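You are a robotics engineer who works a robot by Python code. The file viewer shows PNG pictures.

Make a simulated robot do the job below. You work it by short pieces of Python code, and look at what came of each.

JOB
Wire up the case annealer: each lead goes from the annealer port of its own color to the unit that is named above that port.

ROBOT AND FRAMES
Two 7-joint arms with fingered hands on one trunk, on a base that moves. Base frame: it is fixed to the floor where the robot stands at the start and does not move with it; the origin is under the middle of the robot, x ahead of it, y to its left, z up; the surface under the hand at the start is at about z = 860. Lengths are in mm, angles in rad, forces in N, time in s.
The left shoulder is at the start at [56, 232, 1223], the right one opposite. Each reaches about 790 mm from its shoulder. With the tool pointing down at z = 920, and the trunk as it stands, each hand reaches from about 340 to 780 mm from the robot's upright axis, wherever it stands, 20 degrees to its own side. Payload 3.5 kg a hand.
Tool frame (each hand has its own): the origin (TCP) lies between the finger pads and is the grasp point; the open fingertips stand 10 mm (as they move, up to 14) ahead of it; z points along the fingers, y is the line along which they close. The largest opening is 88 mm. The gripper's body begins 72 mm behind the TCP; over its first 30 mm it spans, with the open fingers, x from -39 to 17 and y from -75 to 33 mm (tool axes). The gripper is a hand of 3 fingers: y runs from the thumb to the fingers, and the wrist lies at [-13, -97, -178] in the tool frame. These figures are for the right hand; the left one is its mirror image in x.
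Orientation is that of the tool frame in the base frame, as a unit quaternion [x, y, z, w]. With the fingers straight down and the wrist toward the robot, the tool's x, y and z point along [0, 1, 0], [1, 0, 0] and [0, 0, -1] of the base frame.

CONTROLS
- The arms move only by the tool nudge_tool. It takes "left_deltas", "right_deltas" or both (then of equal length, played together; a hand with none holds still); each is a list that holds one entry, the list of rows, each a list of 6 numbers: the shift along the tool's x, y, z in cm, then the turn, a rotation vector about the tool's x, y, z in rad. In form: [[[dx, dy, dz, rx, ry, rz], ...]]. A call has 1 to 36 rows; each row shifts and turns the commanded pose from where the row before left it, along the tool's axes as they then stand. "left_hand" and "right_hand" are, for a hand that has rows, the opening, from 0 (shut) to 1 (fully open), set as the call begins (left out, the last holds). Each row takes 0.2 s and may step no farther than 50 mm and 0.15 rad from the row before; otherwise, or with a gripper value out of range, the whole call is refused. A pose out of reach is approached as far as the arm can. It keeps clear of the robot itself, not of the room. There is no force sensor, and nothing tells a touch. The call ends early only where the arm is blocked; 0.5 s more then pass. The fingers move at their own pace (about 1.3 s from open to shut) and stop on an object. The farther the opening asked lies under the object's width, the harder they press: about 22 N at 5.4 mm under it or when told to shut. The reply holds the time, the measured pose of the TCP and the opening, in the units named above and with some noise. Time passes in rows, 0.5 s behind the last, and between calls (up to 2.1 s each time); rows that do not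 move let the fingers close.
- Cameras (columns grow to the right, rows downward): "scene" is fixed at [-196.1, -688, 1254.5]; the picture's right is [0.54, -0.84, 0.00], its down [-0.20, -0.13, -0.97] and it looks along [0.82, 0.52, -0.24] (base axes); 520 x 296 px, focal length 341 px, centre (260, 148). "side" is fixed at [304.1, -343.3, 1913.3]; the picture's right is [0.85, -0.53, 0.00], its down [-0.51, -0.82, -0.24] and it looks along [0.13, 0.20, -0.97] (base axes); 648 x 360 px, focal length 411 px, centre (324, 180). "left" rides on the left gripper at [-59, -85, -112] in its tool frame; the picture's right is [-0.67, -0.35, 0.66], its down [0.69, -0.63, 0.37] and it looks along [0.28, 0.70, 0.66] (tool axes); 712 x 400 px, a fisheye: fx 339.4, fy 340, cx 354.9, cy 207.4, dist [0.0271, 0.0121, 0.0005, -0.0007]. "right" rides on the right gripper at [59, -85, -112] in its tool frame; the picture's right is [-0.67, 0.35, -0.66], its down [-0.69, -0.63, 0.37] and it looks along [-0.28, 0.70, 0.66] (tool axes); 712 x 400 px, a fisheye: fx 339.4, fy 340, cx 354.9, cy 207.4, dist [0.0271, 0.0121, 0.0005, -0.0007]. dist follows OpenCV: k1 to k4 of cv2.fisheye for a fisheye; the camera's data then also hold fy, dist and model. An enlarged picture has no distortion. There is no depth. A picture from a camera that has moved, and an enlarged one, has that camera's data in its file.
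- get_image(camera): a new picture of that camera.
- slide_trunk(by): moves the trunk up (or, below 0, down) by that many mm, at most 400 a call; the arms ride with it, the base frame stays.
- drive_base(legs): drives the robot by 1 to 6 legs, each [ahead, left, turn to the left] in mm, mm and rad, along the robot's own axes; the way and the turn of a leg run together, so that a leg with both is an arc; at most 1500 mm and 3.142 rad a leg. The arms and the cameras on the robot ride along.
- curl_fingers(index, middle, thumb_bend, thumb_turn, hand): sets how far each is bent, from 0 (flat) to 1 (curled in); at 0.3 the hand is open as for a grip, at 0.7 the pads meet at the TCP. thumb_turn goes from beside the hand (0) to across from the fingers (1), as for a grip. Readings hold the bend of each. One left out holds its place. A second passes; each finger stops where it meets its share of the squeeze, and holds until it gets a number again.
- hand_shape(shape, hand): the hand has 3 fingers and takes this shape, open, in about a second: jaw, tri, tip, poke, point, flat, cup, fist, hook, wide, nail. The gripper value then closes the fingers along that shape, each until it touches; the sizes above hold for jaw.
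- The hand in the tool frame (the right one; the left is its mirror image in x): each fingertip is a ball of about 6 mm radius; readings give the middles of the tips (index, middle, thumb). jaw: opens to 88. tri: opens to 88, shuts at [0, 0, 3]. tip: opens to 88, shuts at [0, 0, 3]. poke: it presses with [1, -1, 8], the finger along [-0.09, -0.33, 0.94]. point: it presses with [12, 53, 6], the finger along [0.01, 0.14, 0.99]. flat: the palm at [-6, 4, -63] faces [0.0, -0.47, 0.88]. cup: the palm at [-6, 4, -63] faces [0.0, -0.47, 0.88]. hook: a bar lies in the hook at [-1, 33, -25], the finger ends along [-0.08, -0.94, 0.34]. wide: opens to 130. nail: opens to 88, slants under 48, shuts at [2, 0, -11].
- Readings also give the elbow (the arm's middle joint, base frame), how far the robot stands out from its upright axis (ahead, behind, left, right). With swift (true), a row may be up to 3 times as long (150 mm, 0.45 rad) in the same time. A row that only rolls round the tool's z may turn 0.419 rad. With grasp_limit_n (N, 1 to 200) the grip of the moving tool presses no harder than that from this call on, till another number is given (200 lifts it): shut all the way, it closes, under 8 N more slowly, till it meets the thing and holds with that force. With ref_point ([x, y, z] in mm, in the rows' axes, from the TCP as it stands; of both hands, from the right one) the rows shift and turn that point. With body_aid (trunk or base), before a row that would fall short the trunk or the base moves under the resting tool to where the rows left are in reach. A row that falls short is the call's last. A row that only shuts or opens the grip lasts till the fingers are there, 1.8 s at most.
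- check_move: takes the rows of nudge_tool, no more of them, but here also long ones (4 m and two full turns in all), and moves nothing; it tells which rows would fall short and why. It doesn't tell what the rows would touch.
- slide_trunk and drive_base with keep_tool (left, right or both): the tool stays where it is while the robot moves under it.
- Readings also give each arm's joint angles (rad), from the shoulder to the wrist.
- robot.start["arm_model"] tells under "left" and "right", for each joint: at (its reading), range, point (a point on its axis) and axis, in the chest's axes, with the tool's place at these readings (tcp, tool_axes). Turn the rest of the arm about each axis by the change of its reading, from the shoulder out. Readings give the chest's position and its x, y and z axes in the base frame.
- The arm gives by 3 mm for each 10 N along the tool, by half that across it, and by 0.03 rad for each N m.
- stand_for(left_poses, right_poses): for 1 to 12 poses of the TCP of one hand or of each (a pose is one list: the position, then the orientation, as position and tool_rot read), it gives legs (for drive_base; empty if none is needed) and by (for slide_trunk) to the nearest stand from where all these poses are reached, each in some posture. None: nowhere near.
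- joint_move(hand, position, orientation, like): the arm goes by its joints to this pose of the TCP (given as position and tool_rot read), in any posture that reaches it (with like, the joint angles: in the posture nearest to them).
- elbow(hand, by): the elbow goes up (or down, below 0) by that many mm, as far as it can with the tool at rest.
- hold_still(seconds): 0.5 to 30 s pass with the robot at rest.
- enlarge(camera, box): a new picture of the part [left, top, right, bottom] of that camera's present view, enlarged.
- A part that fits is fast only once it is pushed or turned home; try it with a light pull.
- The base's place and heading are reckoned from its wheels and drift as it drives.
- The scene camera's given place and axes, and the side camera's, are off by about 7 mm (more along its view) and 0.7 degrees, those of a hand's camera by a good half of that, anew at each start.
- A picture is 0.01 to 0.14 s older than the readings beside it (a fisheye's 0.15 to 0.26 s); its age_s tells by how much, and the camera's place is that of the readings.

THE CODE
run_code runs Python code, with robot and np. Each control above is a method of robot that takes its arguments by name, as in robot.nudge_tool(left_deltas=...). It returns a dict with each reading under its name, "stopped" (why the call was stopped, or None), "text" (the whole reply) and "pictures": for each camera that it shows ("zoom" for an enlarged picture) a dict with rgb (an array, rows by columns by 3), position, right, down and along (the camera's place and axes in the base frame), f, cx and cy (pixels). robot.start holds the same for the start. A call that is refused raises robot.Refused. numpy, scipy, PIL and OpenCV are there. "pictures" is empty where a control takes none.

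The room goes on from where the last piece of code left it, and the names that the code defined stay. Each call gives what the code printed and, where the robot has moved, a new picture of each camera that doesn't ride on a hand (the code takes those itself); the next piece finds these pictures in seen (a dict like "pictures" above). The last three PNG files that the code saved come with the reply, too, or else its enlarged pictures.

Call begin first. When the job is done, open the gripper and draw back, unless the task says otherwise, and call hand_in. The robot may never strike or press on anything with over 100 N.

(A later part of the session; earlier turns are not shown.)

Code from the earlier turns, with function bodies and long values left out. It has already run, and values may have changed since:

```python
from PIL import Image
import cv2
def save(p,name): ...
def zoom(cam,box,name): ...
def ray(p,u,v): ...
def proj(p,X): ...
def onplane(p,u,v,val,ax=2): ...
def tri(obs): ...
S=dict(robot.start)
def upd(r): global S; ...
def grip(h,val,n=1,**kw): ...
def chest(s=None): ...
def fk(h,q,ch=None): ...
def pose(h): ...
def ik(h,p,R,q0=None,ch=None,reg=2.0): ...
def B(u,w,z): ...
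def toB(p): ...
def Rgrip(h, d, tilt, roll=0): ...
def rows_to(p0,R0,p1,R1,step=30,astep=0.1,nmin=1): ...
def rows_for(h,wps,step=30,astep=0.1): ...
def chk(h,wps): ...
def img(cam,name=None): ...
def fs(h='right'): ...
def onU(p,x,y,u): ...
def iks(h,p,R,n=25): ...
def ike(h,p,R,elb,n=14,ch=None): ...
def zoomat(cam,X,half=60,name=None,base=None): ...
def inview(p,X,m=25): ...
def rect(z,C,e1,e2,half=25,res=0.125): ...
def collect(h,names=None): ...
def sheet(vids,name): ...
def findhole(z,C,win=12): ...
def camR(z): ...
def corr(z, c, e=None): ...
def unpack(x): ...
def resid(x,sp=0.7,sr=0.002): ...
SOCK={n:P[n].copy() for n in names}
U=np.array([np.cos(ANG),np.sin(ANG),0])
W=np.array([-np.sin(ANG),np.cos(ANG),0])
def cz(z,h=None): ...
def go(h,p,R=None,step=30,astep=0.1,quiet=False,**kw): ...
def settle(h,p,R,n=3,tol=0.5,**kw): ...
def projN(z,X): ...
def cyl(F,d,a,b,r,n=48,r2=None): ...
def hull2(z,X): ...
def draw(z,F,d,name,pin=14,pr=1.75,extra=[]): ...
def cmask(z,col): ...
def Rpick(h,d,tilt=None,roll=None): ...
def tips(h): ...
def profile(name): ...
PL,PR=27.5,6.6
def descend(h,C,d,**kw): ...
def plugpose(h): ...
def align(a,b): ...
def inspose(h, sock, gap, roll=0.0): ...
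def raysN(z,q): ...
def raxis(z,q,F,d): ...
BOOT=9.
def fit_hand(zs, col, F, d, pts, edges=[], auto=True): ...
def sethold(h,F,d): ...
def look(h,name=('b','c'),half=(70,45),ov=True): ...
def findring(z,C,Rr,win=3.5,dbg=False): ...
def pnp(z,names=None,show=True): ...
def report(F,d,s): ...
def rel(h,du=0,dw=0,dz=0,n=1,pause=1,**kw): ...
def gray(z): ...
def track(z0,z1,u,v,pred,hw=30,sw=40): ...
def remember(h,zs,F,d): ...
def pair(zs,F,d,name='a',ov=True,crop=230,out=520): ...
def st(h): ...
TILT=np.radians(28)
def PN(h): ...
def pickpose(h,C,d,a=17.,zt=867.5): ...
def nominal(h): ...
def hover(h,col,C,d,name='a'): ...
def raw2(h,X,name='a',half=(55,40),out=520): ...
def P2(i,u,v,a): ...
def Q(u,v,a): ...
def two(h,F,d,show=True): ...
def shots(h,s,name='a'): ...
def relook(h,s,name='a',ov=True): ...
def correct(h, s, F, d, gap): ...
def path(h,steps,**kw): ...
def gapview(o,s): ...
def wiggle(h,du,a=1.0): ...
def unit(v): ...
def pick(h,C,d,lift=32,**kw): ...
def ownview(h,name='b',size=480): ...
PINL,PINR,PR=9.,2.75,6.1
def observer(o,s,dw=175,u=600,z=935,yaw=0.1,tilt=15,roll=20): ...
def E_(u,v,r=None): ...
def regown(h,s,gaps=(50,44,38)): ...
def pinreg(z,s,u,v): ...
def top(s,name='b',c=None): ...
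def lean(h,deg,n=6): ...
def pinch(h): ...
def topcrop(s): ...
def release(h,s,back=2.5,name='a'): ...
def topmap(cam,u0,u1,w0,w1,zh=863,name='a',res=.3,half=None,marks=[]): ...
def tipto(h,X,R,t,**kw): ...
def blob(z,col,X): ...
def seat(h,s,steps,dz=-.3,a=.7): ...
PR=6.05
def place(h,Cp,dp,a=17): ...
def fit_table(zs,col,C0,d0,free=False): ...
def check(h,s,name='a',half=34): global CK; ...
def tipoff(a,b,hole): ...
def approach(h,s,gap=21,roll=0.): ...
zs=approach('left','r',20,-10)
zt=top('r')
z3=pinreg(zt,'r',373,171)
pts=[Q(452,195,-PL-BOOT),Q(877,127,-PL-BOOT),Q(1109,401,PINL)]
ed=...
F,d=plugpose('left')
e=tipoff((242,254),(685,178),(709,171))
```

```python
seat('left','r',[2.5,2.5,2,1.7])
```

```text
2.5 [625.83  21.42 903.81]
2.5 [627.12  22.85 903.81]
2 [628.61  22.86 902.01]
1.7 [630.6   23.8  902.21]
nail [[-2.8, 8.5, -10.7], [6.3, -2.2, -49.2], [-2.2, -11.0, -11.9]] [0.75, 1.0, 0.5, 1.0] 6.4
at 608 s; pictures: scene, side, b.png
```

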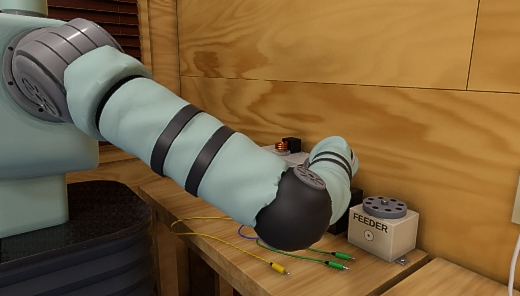

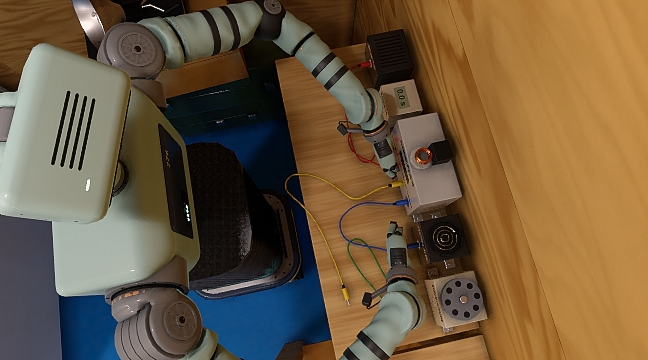

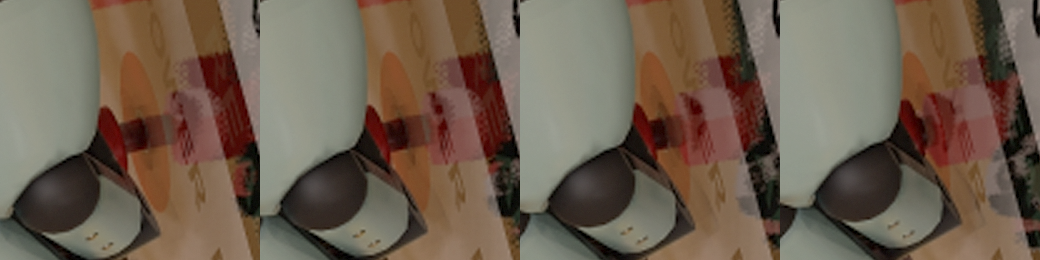

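```python
seat('left','r',[1.3,1.0],dz=-.2)
```

```text
1.3 [630.77  23.33 901.01]
1.0 [631.07  23.97 902.31]
nail [[-2.8, 8.5, -10.7], [6.3, -2.2, -49.2], [-1.4, -11.9, -11.9]] [0.75, 1.0, 0.5, 1.0] 7.0
at 614 s; pictures: scene, side, b.png
```

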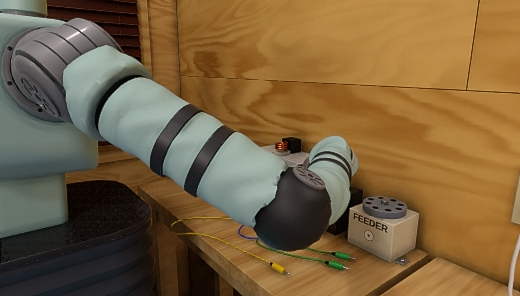

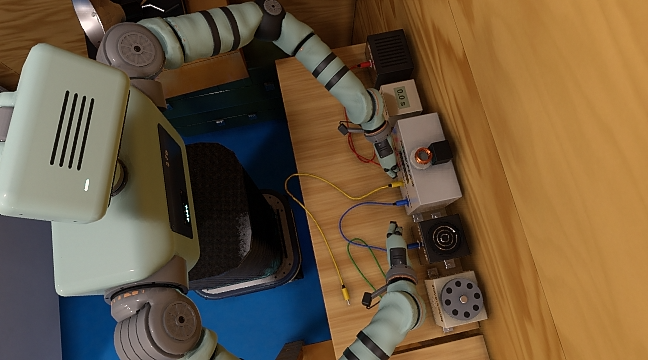

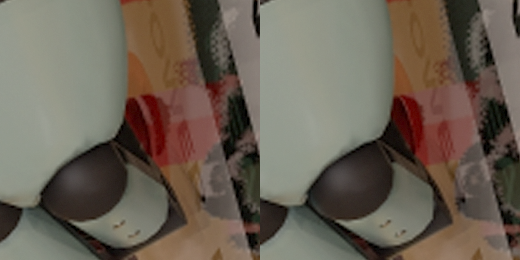

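```python
def release(h,s,back=2.5,name='a',op=0.28):
    rel(h,-back,0,0,n=2);grip(h,0.0,n=3,grasp_limit_n=3);rel(h,-2.5,0,0,n=3);print(pinch(h))
    grip(h,op,n=3,grasp_limit_n=20);rel(h,-14,0,30,n=3);rel(h,-26,0,26,n=2)
    G=topcrop(s);o='left' if h=='right' else 'right'
    z=cz(zoomat(o,SOCK[s]-14*U,40));Image.fromarray(np.hstack([cv2.resize(G,(400,400)),cv2.resize(np.asarray(z['rgb']).astype(np.uint8),(400,400),interpolation=cv2.INTER_AREA)])).save(name+'.png')
release('left','r',back=4,op=0.23)
go('left',B(540,280,1010),Rgrip('left',U+0.3*W,np.radians(15),np.radians(-10)),left_hand=0.28)
go('right',B(560,-260,985),Rgrip('right',-W+U,np.radians(20)))
go('right',B(560,-290,975),Rgrip('right',-W+.4*U,np.radians(22)));upd(robot.hold_still(seconds=0.5))
z=topmap('right',420,640,-380,-100,name='c',half=195,res=.4)
```

```text
[629.09  23.57 900.51]
left at [ 540.87  279.65 1012.8 ] err [ 0.87 -0.35  2.8 ] rot [ 0.19 -0.02 -0.31] w 24.9 elb [ 232.  527. 1259.] q [ 0.78  1.56 -0.99  1.97  2.27 -0.61 -0.98]
right at [ 562.37 -257.17  984.  ] err [ 2.37  2.83 -1.  ] rot [-0.08 -0.06 -0.12] w 25.3 elb [ 262. -504. 1173.] q [ 0.64  1.24 -0.74  2.12  1.14 -1.13  0.48]
right at [ 559.32 -291.48  974.8 ] err [-0.68 -1.48 -0.2 ] rot [0.17 0.22 0.23] w 25.3 elb [ 263. -500. 1154.] q [ 0.61  1.19 -0.74  2.15  0.99 -1.46  1.  ]
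at 628 s; pictures: scene, side, a.png, c.png
```

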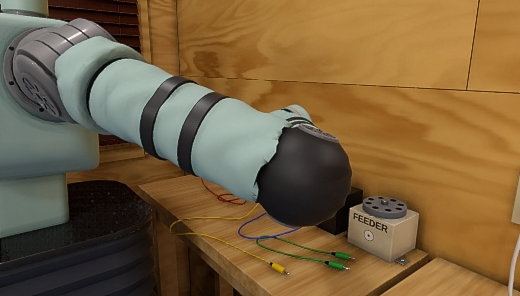

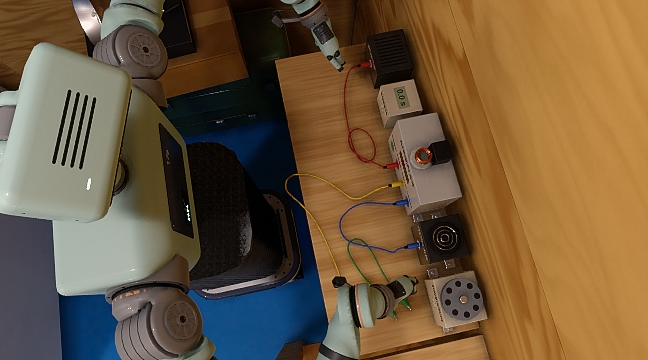

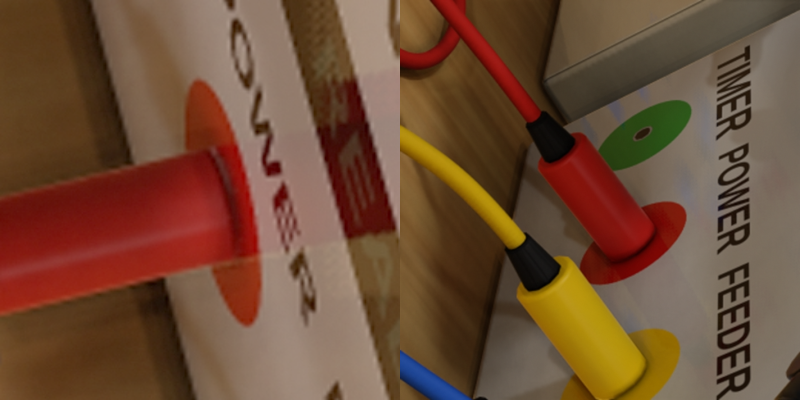

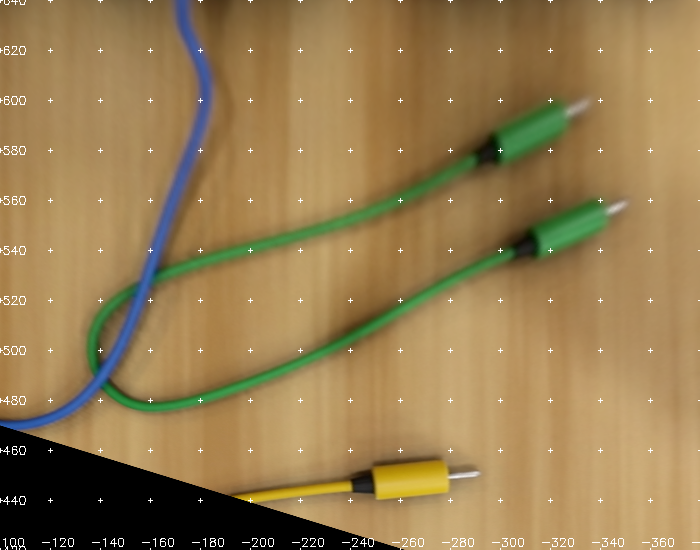

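```python
PINL,PINR,PR=14.,1.75,6.45
C,d=fit_table([z],'g',B(584,-313,867),unit(-W+.42*U))
C,d=hover('right','g',C,d)
pick('right',C,d,zt=867.3,a=18);grip('right',0.0,n=3,grasp_limit_n=20);ownview('right')
go('right',B(570,-320,1020),Rgrip('right',-W+.8*U,TILT),step=15);upd(robot.hold_still(seconds=0.5))
zoom('scene',[220,200,380,291],'c');
```

```text
plug g [ 583.48 -309.3   867.2 ] dir [ 0.49 -0.87  0.  ] L,r 27.5 4.95 rms 0.45
Traceback (most recent call last):
  File "code112", line 3, in <module>
    C,d=fit_table([z],'g',B(584,-313,867),unit(-W+.42*U))
        ~~~~~~~~~^^^^^^^^^^^^^^^^^^^^^^^^^^^^^^^^^^^^^^^^
  File "code96", line 7, in fit_table
    draw(z,C+d*PL/2,d,'a');raise RuntimeError('bad plug fit %.2f'%bad)
                           ^^^^^^^^^^^^^^^^^^^^^^^^^^^^^^^^^^^^^^^^^^^
RuntimeError: bad plug fit 2.18
at 628 s; pictures: a.png
```

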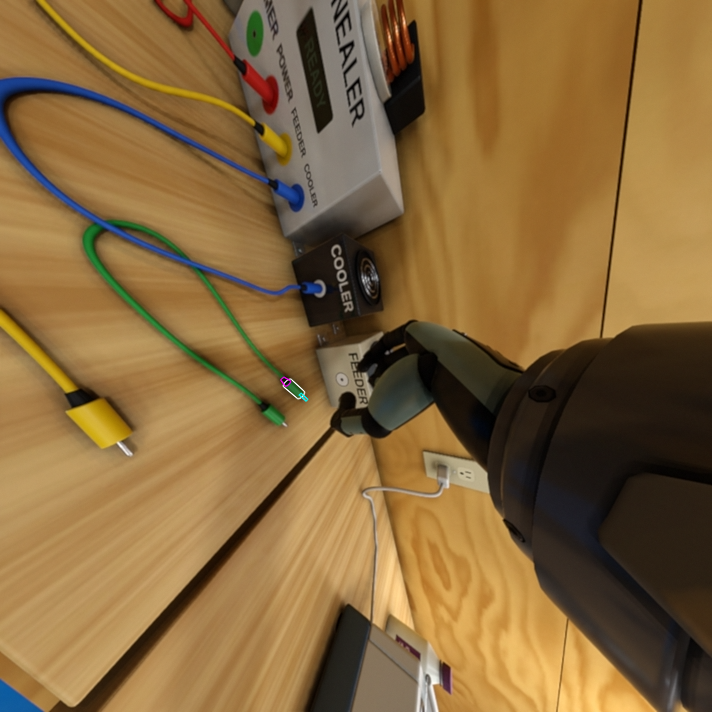

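```python
C,d=hover('right','g',B(584,-311,867),unit(-W+.45*U))
pick('right',C,d,zt=867.3,a=18);grip('right',0.0,n=3,grasp_limit_n=20);ownview('right')
go('right',B(570,-320,1020),Rgrip('right',-W+.8*U,TILT),step=15);upd(robot.hold_still(seconds=0.5))
```

```text
right at [ 589.15 -301.8   906.5 ] err [-0.92 -2.4   3.21] rot [-0.32 -0.13 -0.22] w 25.3 elb [ 268. -476. 1112.] q [ 0.56  1.04 -0.83  1.94  0.69 -1.31  0.87]
plug g [ 583.01 -308.62  867.2 ] dir [ 0.45 -0.89  0.  ] L,r 27.4 6.07 rms 0.23
at pick, err [0.74 1.41 2.01] tips z [868.52 870.78] elb [ 261.82 -470.53 1094.7 ]
nail [[3.4, 9.9, -12.1], [-6.3, -2.9, -45.9], [1.6, -12.0, -12.9]] [0.74, 0.98, 0.5, 1.0] 12.2
nail [[2.2, 10.3, -10.6], [-6.3, -2.9, -45.9], [2.5, -12.0, -11.2]] [0.73, 0.98, 0.5, 1.0] 8.7
right at [ 569.74 -319.51 1020.5 ] err [-0.26  0.49  0.5 ] rot [-0.35  0.04 -0.  ] w 8.1 elb [ 241. -524. 1219.] q [ 0.67  1.42 -0.76  2.16  1.07 -1.11  0.58]
at 643 s; pictures: scene, side, a.png, b.png
```

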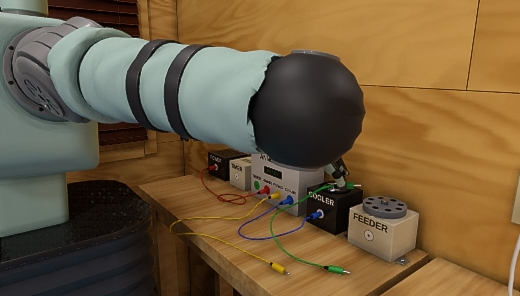

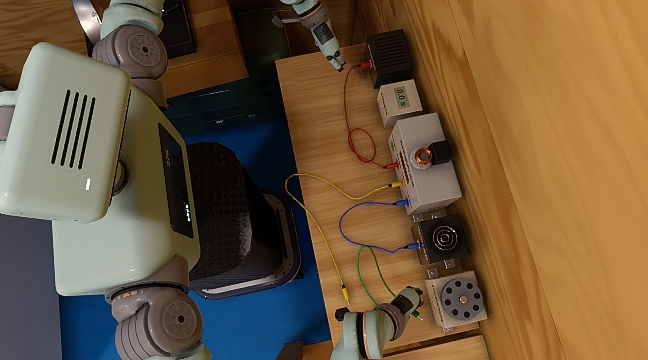

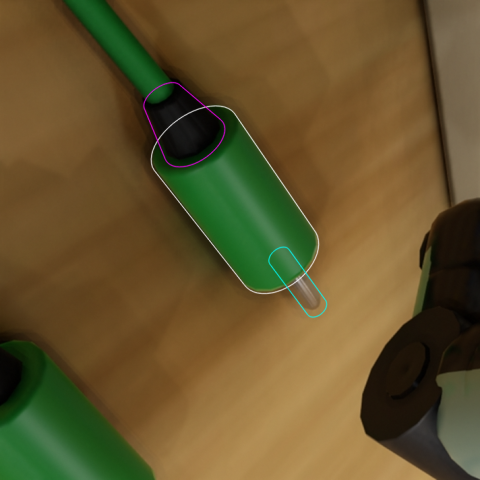

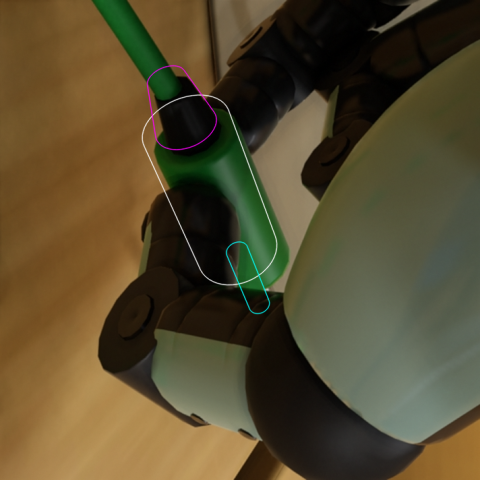

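```python
go('right',B(550,-150,1010),Rgrip('right',U-0.5*W,TILT),step=20)
go('right',B(550,30,970),Rgrip('right',U,TILT),step=15)
go('right',B(580,74,920),Rgrip('right',U,TILT),step=12)
observer('left','g',dw=180,z=950,u=595)
zs=approach('right','g',24);zt=top('g')
```

```text
right at [ 552.03 -148.34 1011.1 ] err [2.03 1.66 1.1 ] rot [ 0.08 -0.04  0.49] w 8.0 elb [ 320. -466. 1164.] q [ 0.85  1.07 -0.91  2.22  1.08 -1.23  0.41]
right at [547.96  29.49 968.3 ] err [-2.04 -0.51 -1.7 ] rot [-0.1  -0.   -0.09] w 8.0 elb [ 392. -341. 1122.] q [ 1.02  0.61 -1.11  1.89  1.1  -1.09  0.03]
right at [579.55  73.98 919.6 ] err [-0.45 -0.02 -0.4 ] rot [-0.1  -0.   -0.09] w 7.6 elb [ 399. -292. 1100.] q [ 1.02  0.41 -1.16  1.58  1.03 -0.94 -0.11]
left at [596.17 254.02 950.  ] err [ 1.17 -0.48  0.  ] rot [-0.07  0.23 -0.05] w 24.9 elb [ 279.  488. 1154.] q [ 0.68  1.17 -0.84  1.51  2.57 -0.93 -1.4 ]
right at [615.16  75.55 891.9 ] err [1.99 0.75 0.99] rot [-0.1  -0.   -0.09] w 8.2 elb [ 400. -271. 1098.] q [ 1.04  0.36 -1.18  1.36  1.1  -0.8  -0.3 ]
nail [[2.7, 8.7, -10.0], [-6.9, -2.0, -49.2], [3.1, -11.3, -10.9]] [0.74, 1.0, 0.5, 1.0] 7.2
pnp: no hole
pnp ['g*', 'r*'] [-0.68 -0.38 -0.16] [-0.01  0.04 -0.06]
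0 boot end [250.02 117.91] tip [380.36 449.44]
1 boot end [1186.52  192.39] tip [967.64 507.32]
at 654 s; pictures: scene, side, a.png, b.png
```

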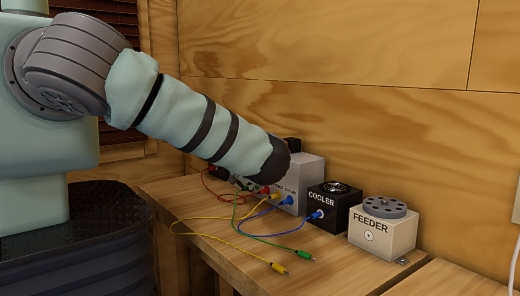

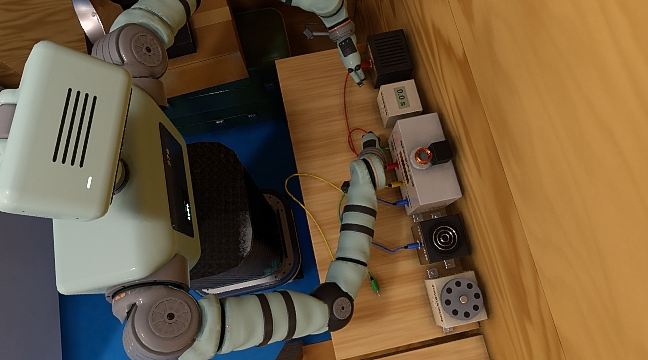

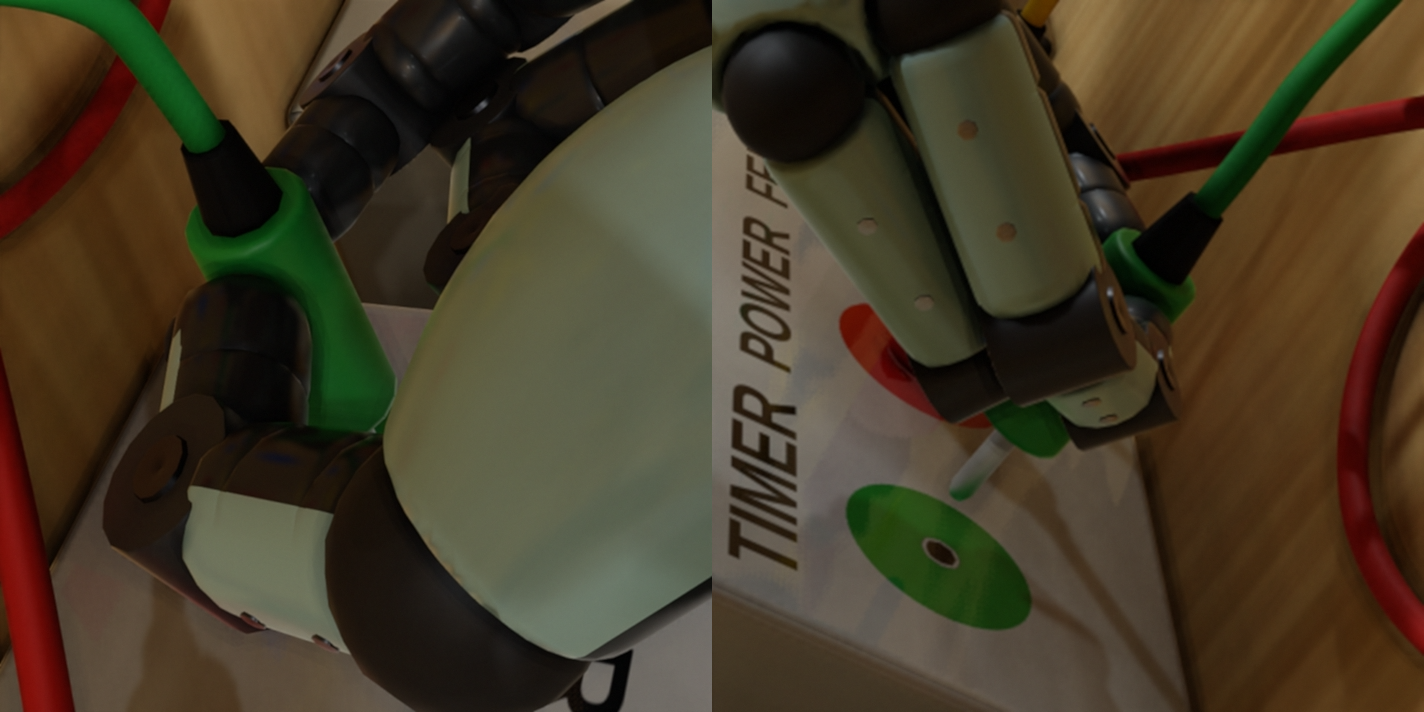

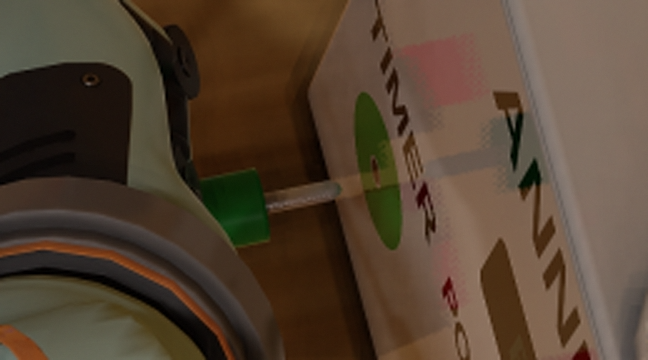

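```python
z3=pinreg(zt,'g',377,170)
pts=[Q(205,137,-PL-BOOT),Q(1208,205,-PL-BOOT),Q(957,497,PINL)];ed=[E_(196,255),E_(320,215),E_(390,370),E_(1186,308),E_(1106,245),E_(982,445,1.75),E_(1003,461,1.75),(2,256,168,PR),(2,266,243,PR)]
F,d=fit_hand(zs+[z3],'g',*plugpose('right'),pts+[(2,342,188,PINL)]*2,ed,auto=False);report(F,d,'g');sethold('right',F,d)
correct('right','g',F,d,18.5);print(S['right_joint angles']);st('right');check('right','g');
```

```text
fit F [625.75  72.33 900.6 ] d [ 0.99 -0.03  0.1 ] res [ 1.18  0.59 -0.54  0.65 -0.08 -0.86 -0.49  0.58 -0.49  0.58 -1.53 -0.25 -1.37 -1.29 -1.02  0.14 -0.71  0.13  0.41] []
tip - hole (u,w,z) [-7.33 -2.6   1.82] yaw,pitch deg [-1.74  5.48] gap 21.3
hold (array([-13.6 ,  -3.28,  -2.73]), array([-0.92, -0.03,  0.38])) pitch 22.5 yaw -1.7
[1.093, 0.344, -1.187, 1.276, 1.344, -0.81, -0.447]
tcp [616.92  77.15 892.8 ] plug by readings [array([628.5 ,  74.14, 900.53]), array([1., 0., 0.])] w 7.2
top px/mm 5.92
at 656 s; pictures: scene, side, a.png
```

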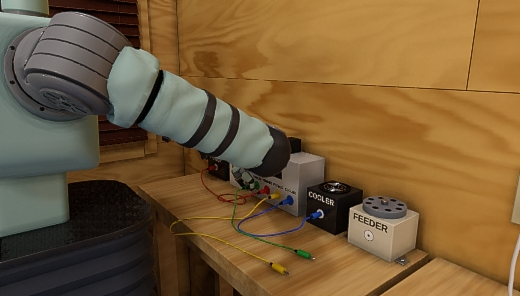

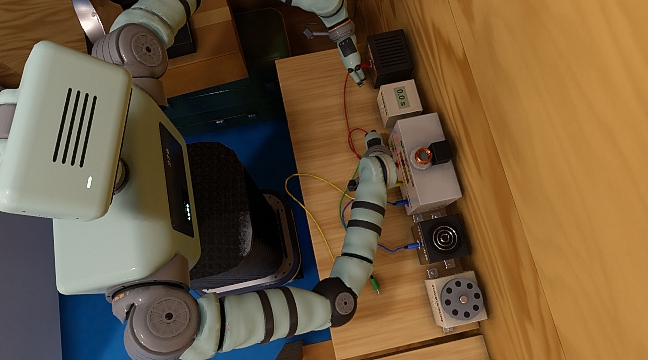

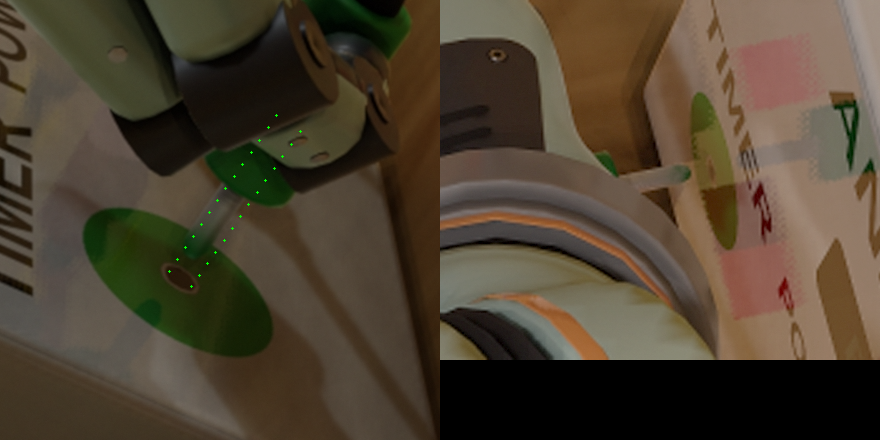

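```python
e=tipoff((189,255),(692,172),(713,170))
path('right',[(1,-e[1],-e[2]),(1,0,0),(0,0,0),(0,0,0)]);check('right','g')
```

```text
tip-hole [-3.77  0.23  0.91] [0.06 0.06]
top px/mm 5.92
at 658 s; pictures: scene, side, a.png
```

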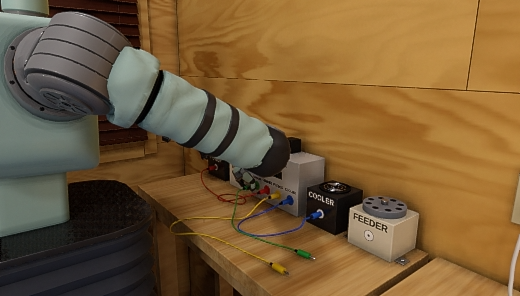

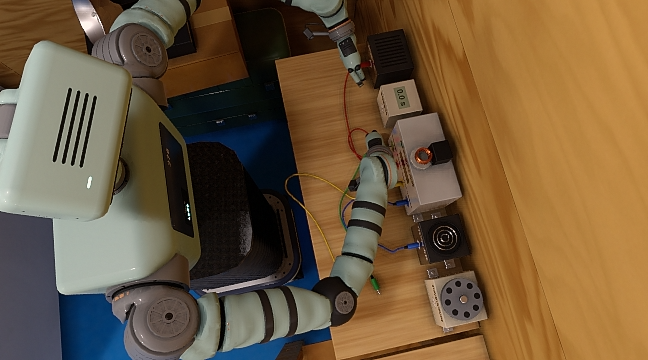

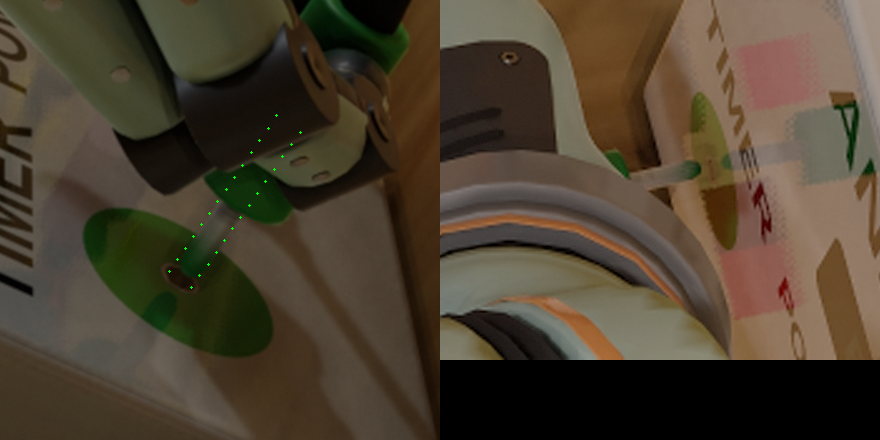

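```python
e=tipoff((186,272),(701,168),(713,170))
path('right',[(0.5,-e[1]*.7,-e[2]*.7),(0,0,0)]+[(1.5,0,0)]*5+[(0,0,0)]);print(pinch('right'));check('right','g');fs()
```

```text
tip-hole [-1.84  0.85  0.2 ] [0.13 0.13]
[619.26  74.52 902.32]
top px/mm 5.92
nail [[2.9, 8.3, -11.2], [-6.9, -2.0, -49.2], [2.2, -10.8, -11.9]] [0.74, 1.0, 0.5, 1.0] 7.2
at 661 s; pictures: scene, side, a.png
```

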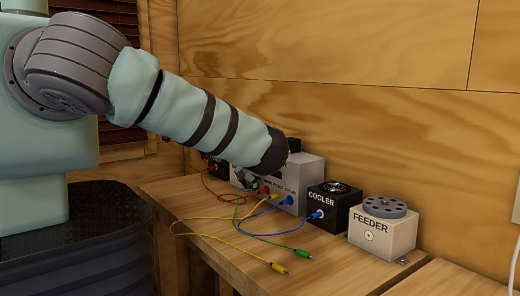

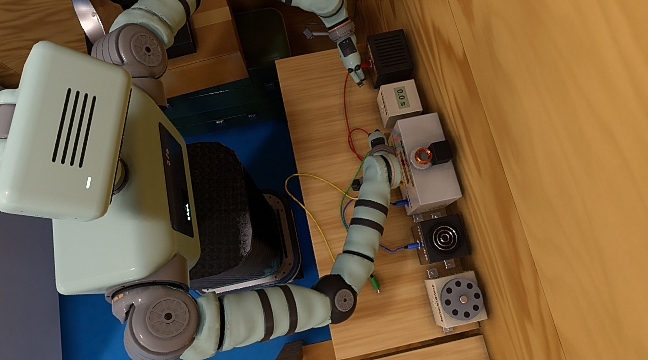

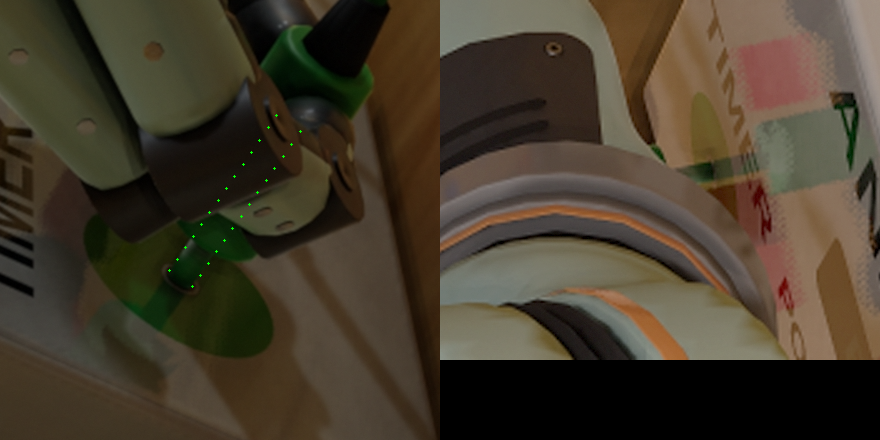

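```python
def obscrop(o,s):
    z=cz(zoomat(o,SOCK[s]-10*U,34));c=np.clip(proj(z,SOCK[s]-6*U),130,582).astype(int)
    return (255*(np.asarray(z['rgb'])[c[1]-130:c[1]+130,c[0]-130:c[0]+130]/255.)**.7).astype(np.uint8)
def seat(h,s,steps,dz=-.3,a=.7):
    G=[];o='left' if h=='right' else 'right'
    for du in steps:
        rel(h,0,0,dz,pause=0);wiggle(h,du,a);print(du,pinch(h));G.append(np.vstack([topcrop(s),obscrop(o,s)]))
    Image.fromarray(np.hstack(G)).save('b.png');fs(h)
lean('right',4,3);print(pinch('right'))
seat('right','g',[3.5,3,2.5,2])
```

```text
[619.92  74.81 900.19]
3.5 [621.98  73.53 899.49]
3 [625.2   74.91 899.39]
2.5 [626.57  74.35 900.39]
2 [626.99  75.54 900.19]
nail [[2.7, 8.0, -11.0], [-6.8, -0.6, -50.1], [2.6, -11.3, -12.1]] [0.75, 1.0, 0.5, 1.0] 9.0
at 675 s; pictures: scene, side, b.png
```

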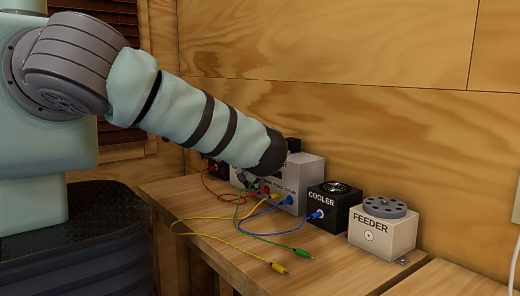

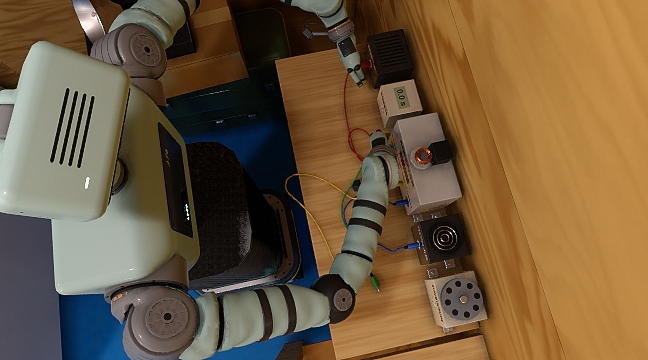

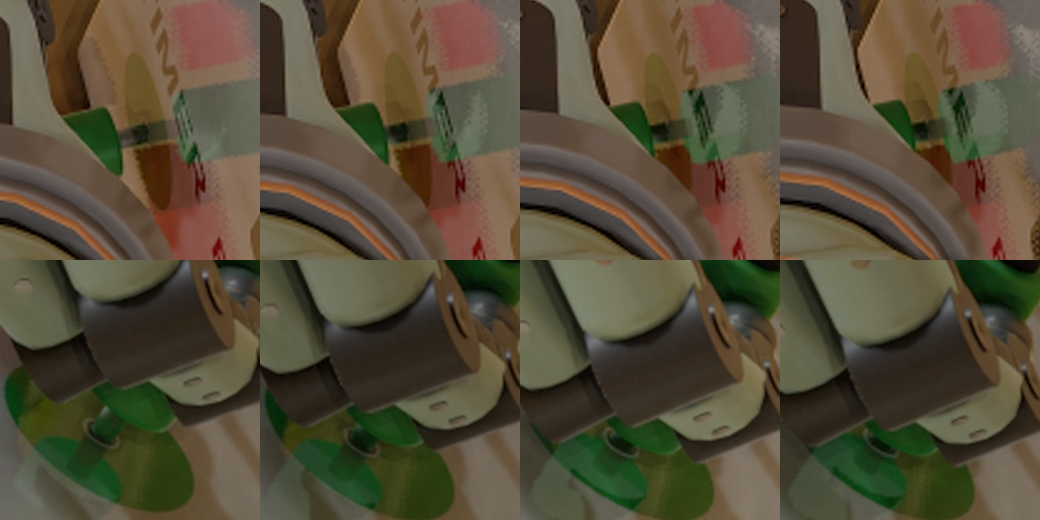

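```python
seat('right','g',[1.5,1.5,1.3],dz=-.1,a=.9)
```

```text
1.5 [629.96  75.93 900.  ]
1.5 [630.98  75.1  899.49]
1.3 [631.24  75.2  899.28]
nail [[3.8, 8.5, -11.4], [-6.8, -0.6, -50.1], [2.3, -11.1, -11.8]] [0.75, 1.0, 0.5, 1.0] 9.2
at 686 s; pictures: scene, side, b.png
```

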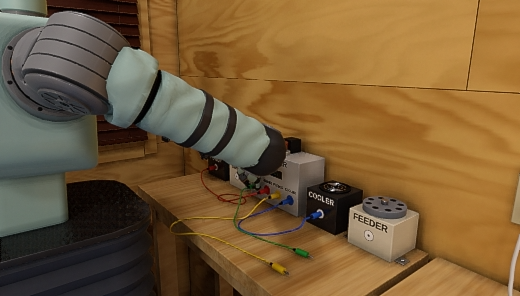

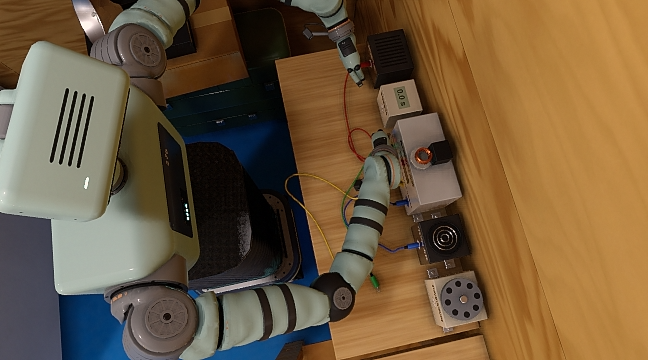

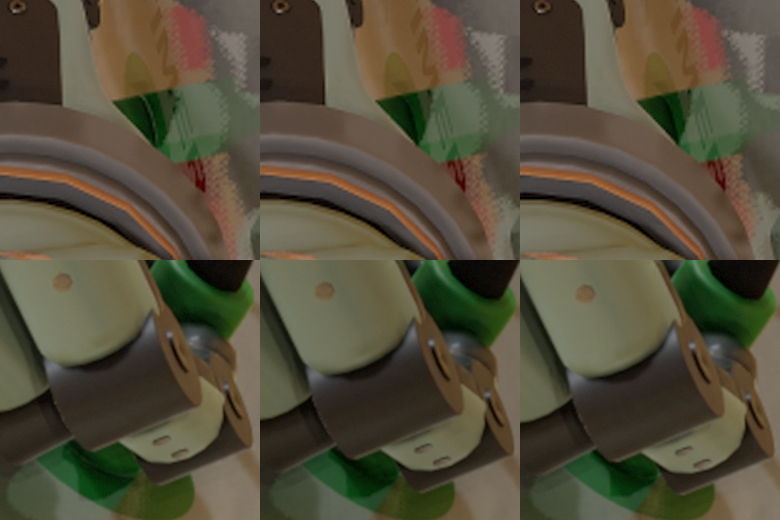

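```python
release('right','g',back=4,op=0.23)
go('right',B(550,-100,980),Rgrip('right',U-0.7*W,np.radians(22)),right_hand=0.28)
go('right',B(530,-230,965),Rgrip('right',-W+.4*U,np.radians(22)));upd(robot.hold_still(seconds=0.5))
z=topmap('right',420,600,-340,-140,name='c',half=130,res=.4)
```

```text
[629.18  73.92 900.29]
right at [549.16 -98.94 980.4 ] err [-0.84  1.06  0.4 ] rot [ 0.47 -0.28 -0.12] w 24.0 elb [ 351. -420. 1128.] q [ 0.89  0.86 -1.    2.14  1.   -1.41  0.72]
right at [ 531.02 -229.2   964.8 ] err [ 1.02  0.8  -0.2 ] rot [-0.24  0.36 -0.07] w 24.0 elb [ 293. -470. 1136.] q [ 0.69  1.06 -0.9   2.25  0.96 -1.71  1.25]
at 696 s; pictures: scene, side, a.png, c.png
```

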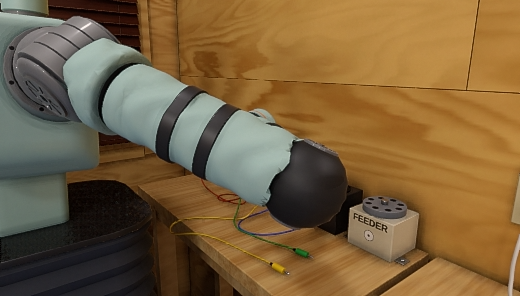

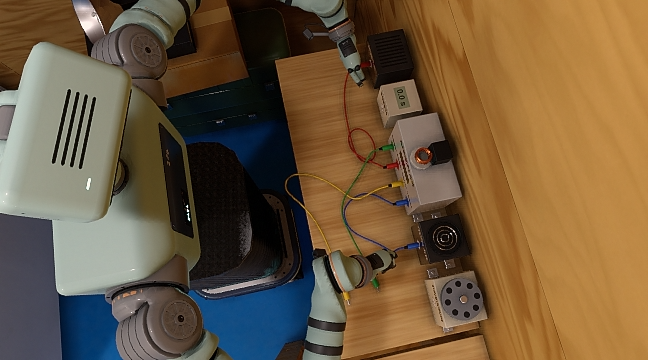

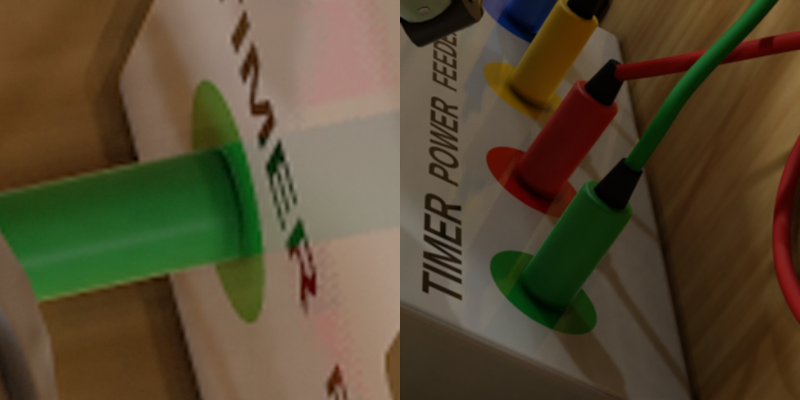

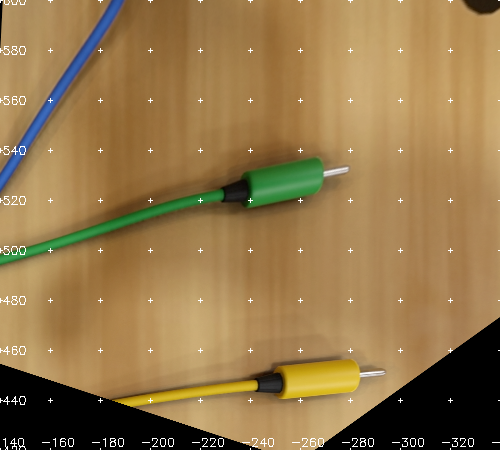

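```python
zoom('side',[310,130,420,250],'c')
C,d=hover('right','g',B(526,-252,867),unit(-W+.2*U))
```

```text
c 3.00 times; it has an f, cx and cy of its own (360, 648, 3)
right at [ 533.37 -241.22  900.3 ] err [-1.14  0.83 -2.99] rot [ 0.17 -0.27  0.07] w 24.0 elb [ 291. -446. 1087.] q [ 0.62  0.91 -1.    2.1   0.74 -1.85  1.44]
plug g [ 524.83 -250.08  867.2 ] dir [ 0.21 -0.98  0.  ] L,r 27.5 6.13 rms 0.23
at 698 s; pictures: scene, side, c.png, a.png
```

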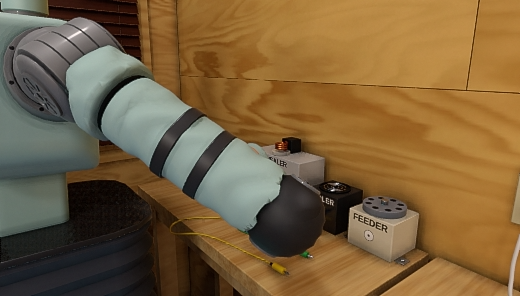

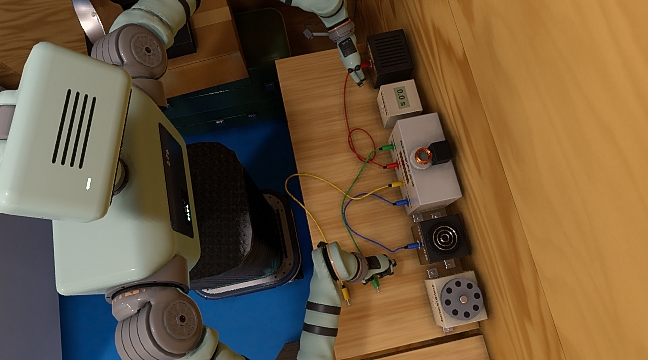

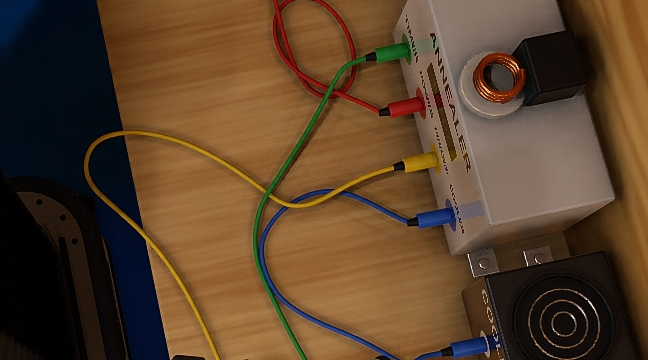

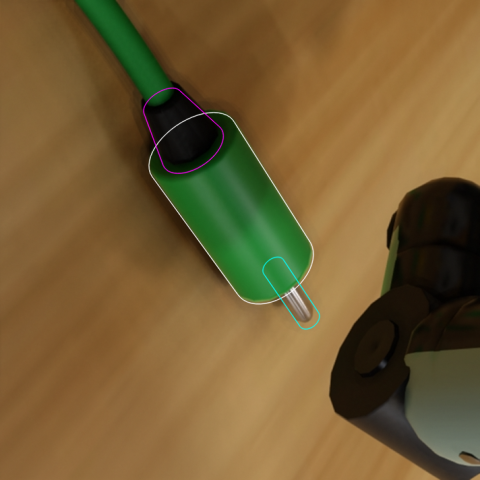

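```python
pick('right',C,d,zt=867.0,a=18);grip('right',0.0,n=3,grasp_limit_n=20)
observer('left','timer',dw=180,z=955,u=590)
go('right',B(520,-180,980),Rgrip('right',-W+U,TILT),step=20)
go('right',B(510,20,1000),Rgrip('right',U-0.2*W,TILT),step=20)
go('right',B(540,165,970),Rgrip('right',U,TILT),step=15)
go('right',B(580,184,920),Rgrip('right',U,TILT),step=12)
zs=approach('right','timer',24);zt=top('timer')
```

```text
at pick, err [0.03 0.36 0.31] tips z [866.89 867.6 ] elb [ 276.05 -447.05 1078.1 ]
nail [[2.8, 8.3, -10.8], [-6.6, -3.6, -44.3], [2.2, -13.3, -12.2]] [0.74, 0.97, 0.5, 1.0] 9.7
nail [[2.4, 9.1, -9.9], [-7.2, -2.3, -46.7], [2.0, -13.1, -11.5]] [0.74, 0.98, 0.5, 1.0] 8.4
left at [587.19 362.92 954.  ] err [-2.81 -1.41 -1.  ] rot [-0.04  0.03  0.1 ] w 24.9 elb [ 255.  492. 1128.] q [ 0.48  1.1  -0.43  1.25  2.62 -1.41 -1.35]
right at [ 517.55 -179.62  980.2 ] err [-2.45  0.38  0.2 ] rot [0.13 0.11 0.08] w 7.5 elb [ 309. -471. 1155.] q [ 0.8   1.09 -1.03  2.35  0.87 -1.5   0.95]
right at [ 510.91   19.31 1000.1 ] err [ 0.91 -0.69  0.1 ] rot [-0.01 -0.15 -0.28] w 7.5 elb [ 400. -346. 1141.] q [ 1.08  0.64 -1.15  2.11  1.   -1.36  0.54]
right at [539.74 166.97 968.1 ] err [-0.26  1.97 -1.9 ] rot [-0.28  0.22 -0.  ] w 7.5 elb [ 422. -215. 1132.] q [ 1.22  0.21 -1.23  1.55  1.02 -1.09  0.2 ]
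right at [582.39 183.13 920.1 ] err [ 2.39 -0.87  0.1 ] rot [ 0.   -0.07  0.07] w 7.5 elb [ 409. -185. 1124.] q [ 1.2   0.1  -1.26  1.23  1.02 -0.86 -0.04]
right at [613.11 184.1  893.3 ] err [-0.14 -0.53  2.54] rot [ 0.   -0.07  0.07] w 7.6 elb [ 403. -159. 1122.] q [ 1.21  0.02 -1.27  0.97  1.12 -0.71 -0.28]
nail [[2.8, 8.2, -10.5], [-6.3, -1.9, -49.3], [3.5, -12.7, -11.0]] [0.75, 1.0, 0.5, 1.0] 7.6
pnp: no hole
pnp ['timer'] [-0.45 -0.46  0.49] [-0.07  0.01 -0.07]
0 boot end [249.74 115.23] tip [383.48 449.38]
1 boot end [1192.61  198.46] tip [977.89 506.48]
at 719 s; pictures: scene, side, a.png, b.png
```

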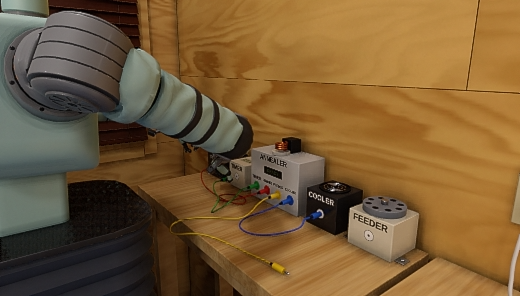

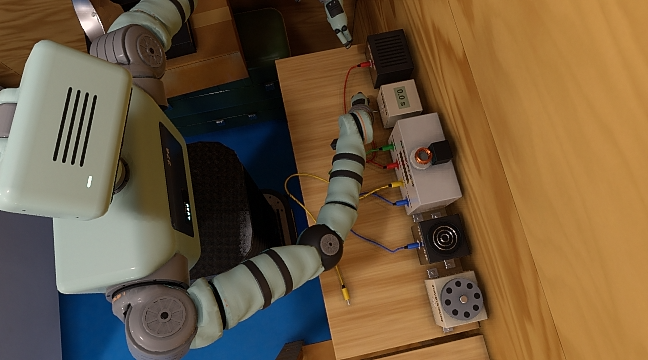

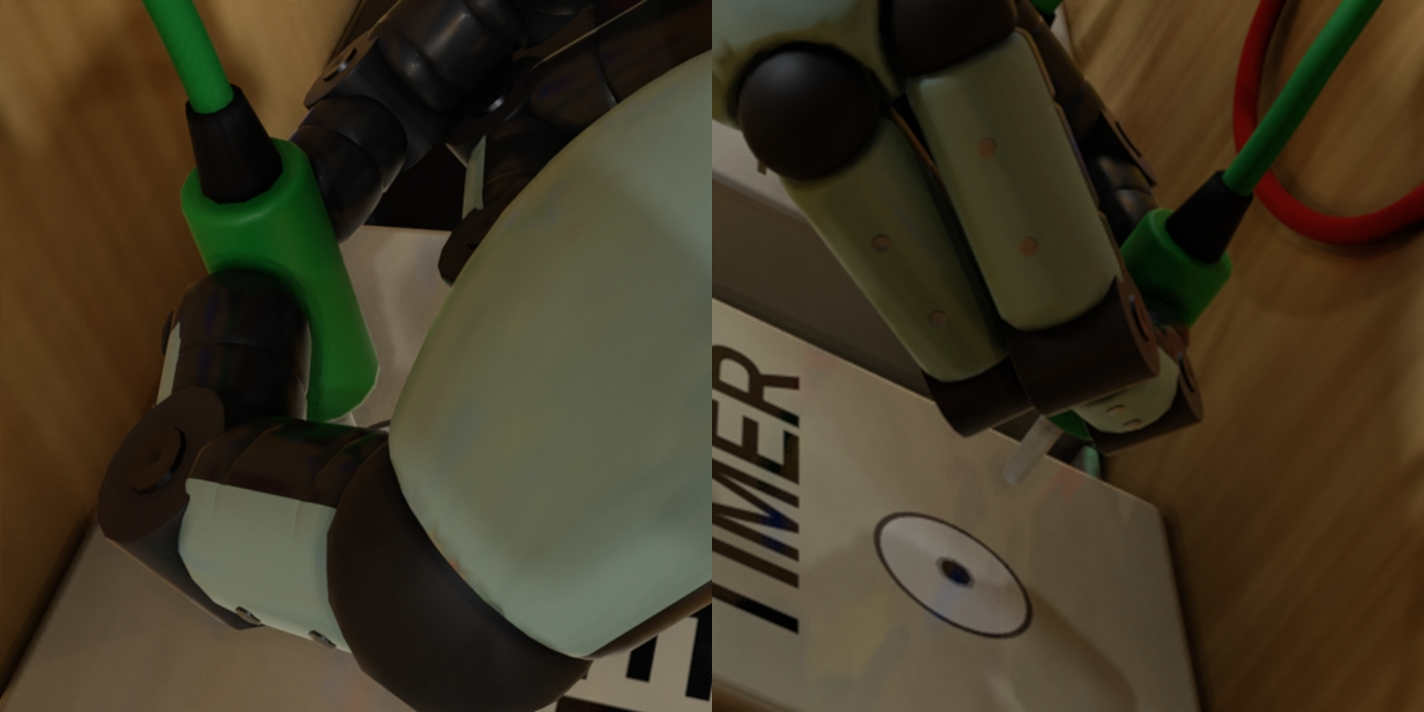

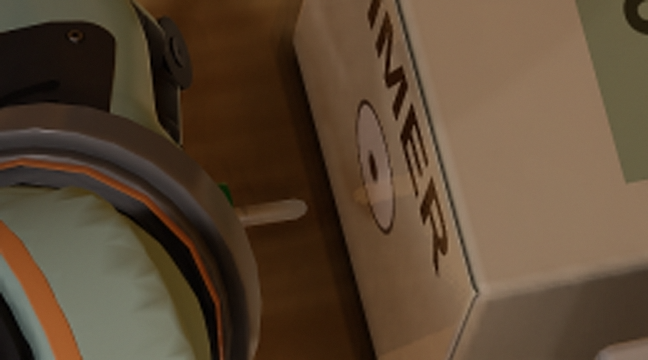

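```python
z3=pinreg(zt,'timer',374,166)
pts=[Q(211,100,-PL-BOOT),Q(1237,185,-PL-BOOT),Q(1009,480,PINL)];ed=[E_(192,228),E_(207,268),E_(318,185),E_(372,345),E_(1215,295),E_(1125,245),E_(1033,428,1.75),E_(1054,445,1.75),(2,250,205,1.75),(2,252,226,1.75)]
F,d=fit_hand(zs+[z3],'g',*plugpose('right'),pts+[(2,306,207,PINL)]*2,ed,auto=False);report(F,d,'timer');sethold('right',F,d)
correct('right','timer',F,d,18.5);print(S['right_joint angles']);st('right');check('right','timer');
```

```text
fit F [619.68 180.76 899.43] d [ 1.   -0.09 -0.  ] res [ 0.29 -4.16 -3.41  2.07  0.15 -0.42  0.06 -0.13  0.06 -0.13 -1.53 -1.65  1.18  3.97  0.05 -1.93 -1.02  1.03 -1.69  2.62] []
tip - hole (u,w,z) [-13.47  -4.85  -0.55] yaw,pitch deg [-5.28 -0.01] gap 27.4
hold (array([-8.68, -3.34, -2.32]), array([-0.88, -0.09,  0.47])) pitch 28.0 yaw -5.4
[1.229, -0.003, -1.246, 0.859, 1.34, -0.674, -0.59]
tcp [621.6  187.08 891.6 ] plug by readings [array([628.45, 184.36, 897.73]), array([ 1., -0., -0.])] w 7.6
top px/mm 5.92
at 722 s; pictures: scene, side, a.png
```

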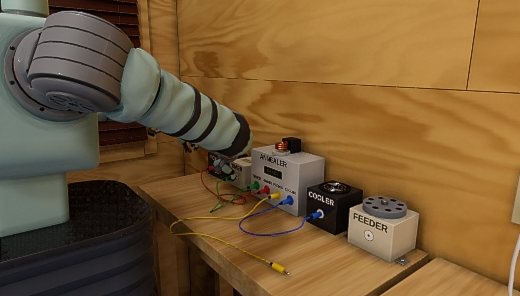

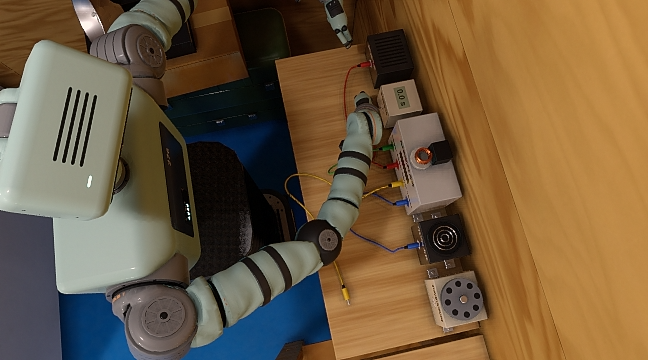

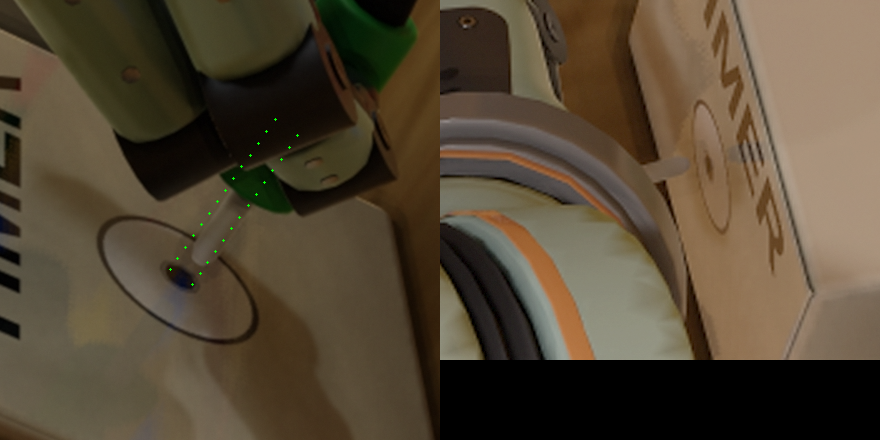

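```python
e=tipoff((197,257),(690,163),(709,166))
path('right',[(.7,-e[1],-e[2]),(.7,0,0),(0,0,0),(0,0,0)]);check('right','timer')
```

```text
tip-hole [-3.69  0.96  0.2 ] [0.53 0.53]
top px/mm 5.92
at 723 s; pictures: scene, side, a.png
```

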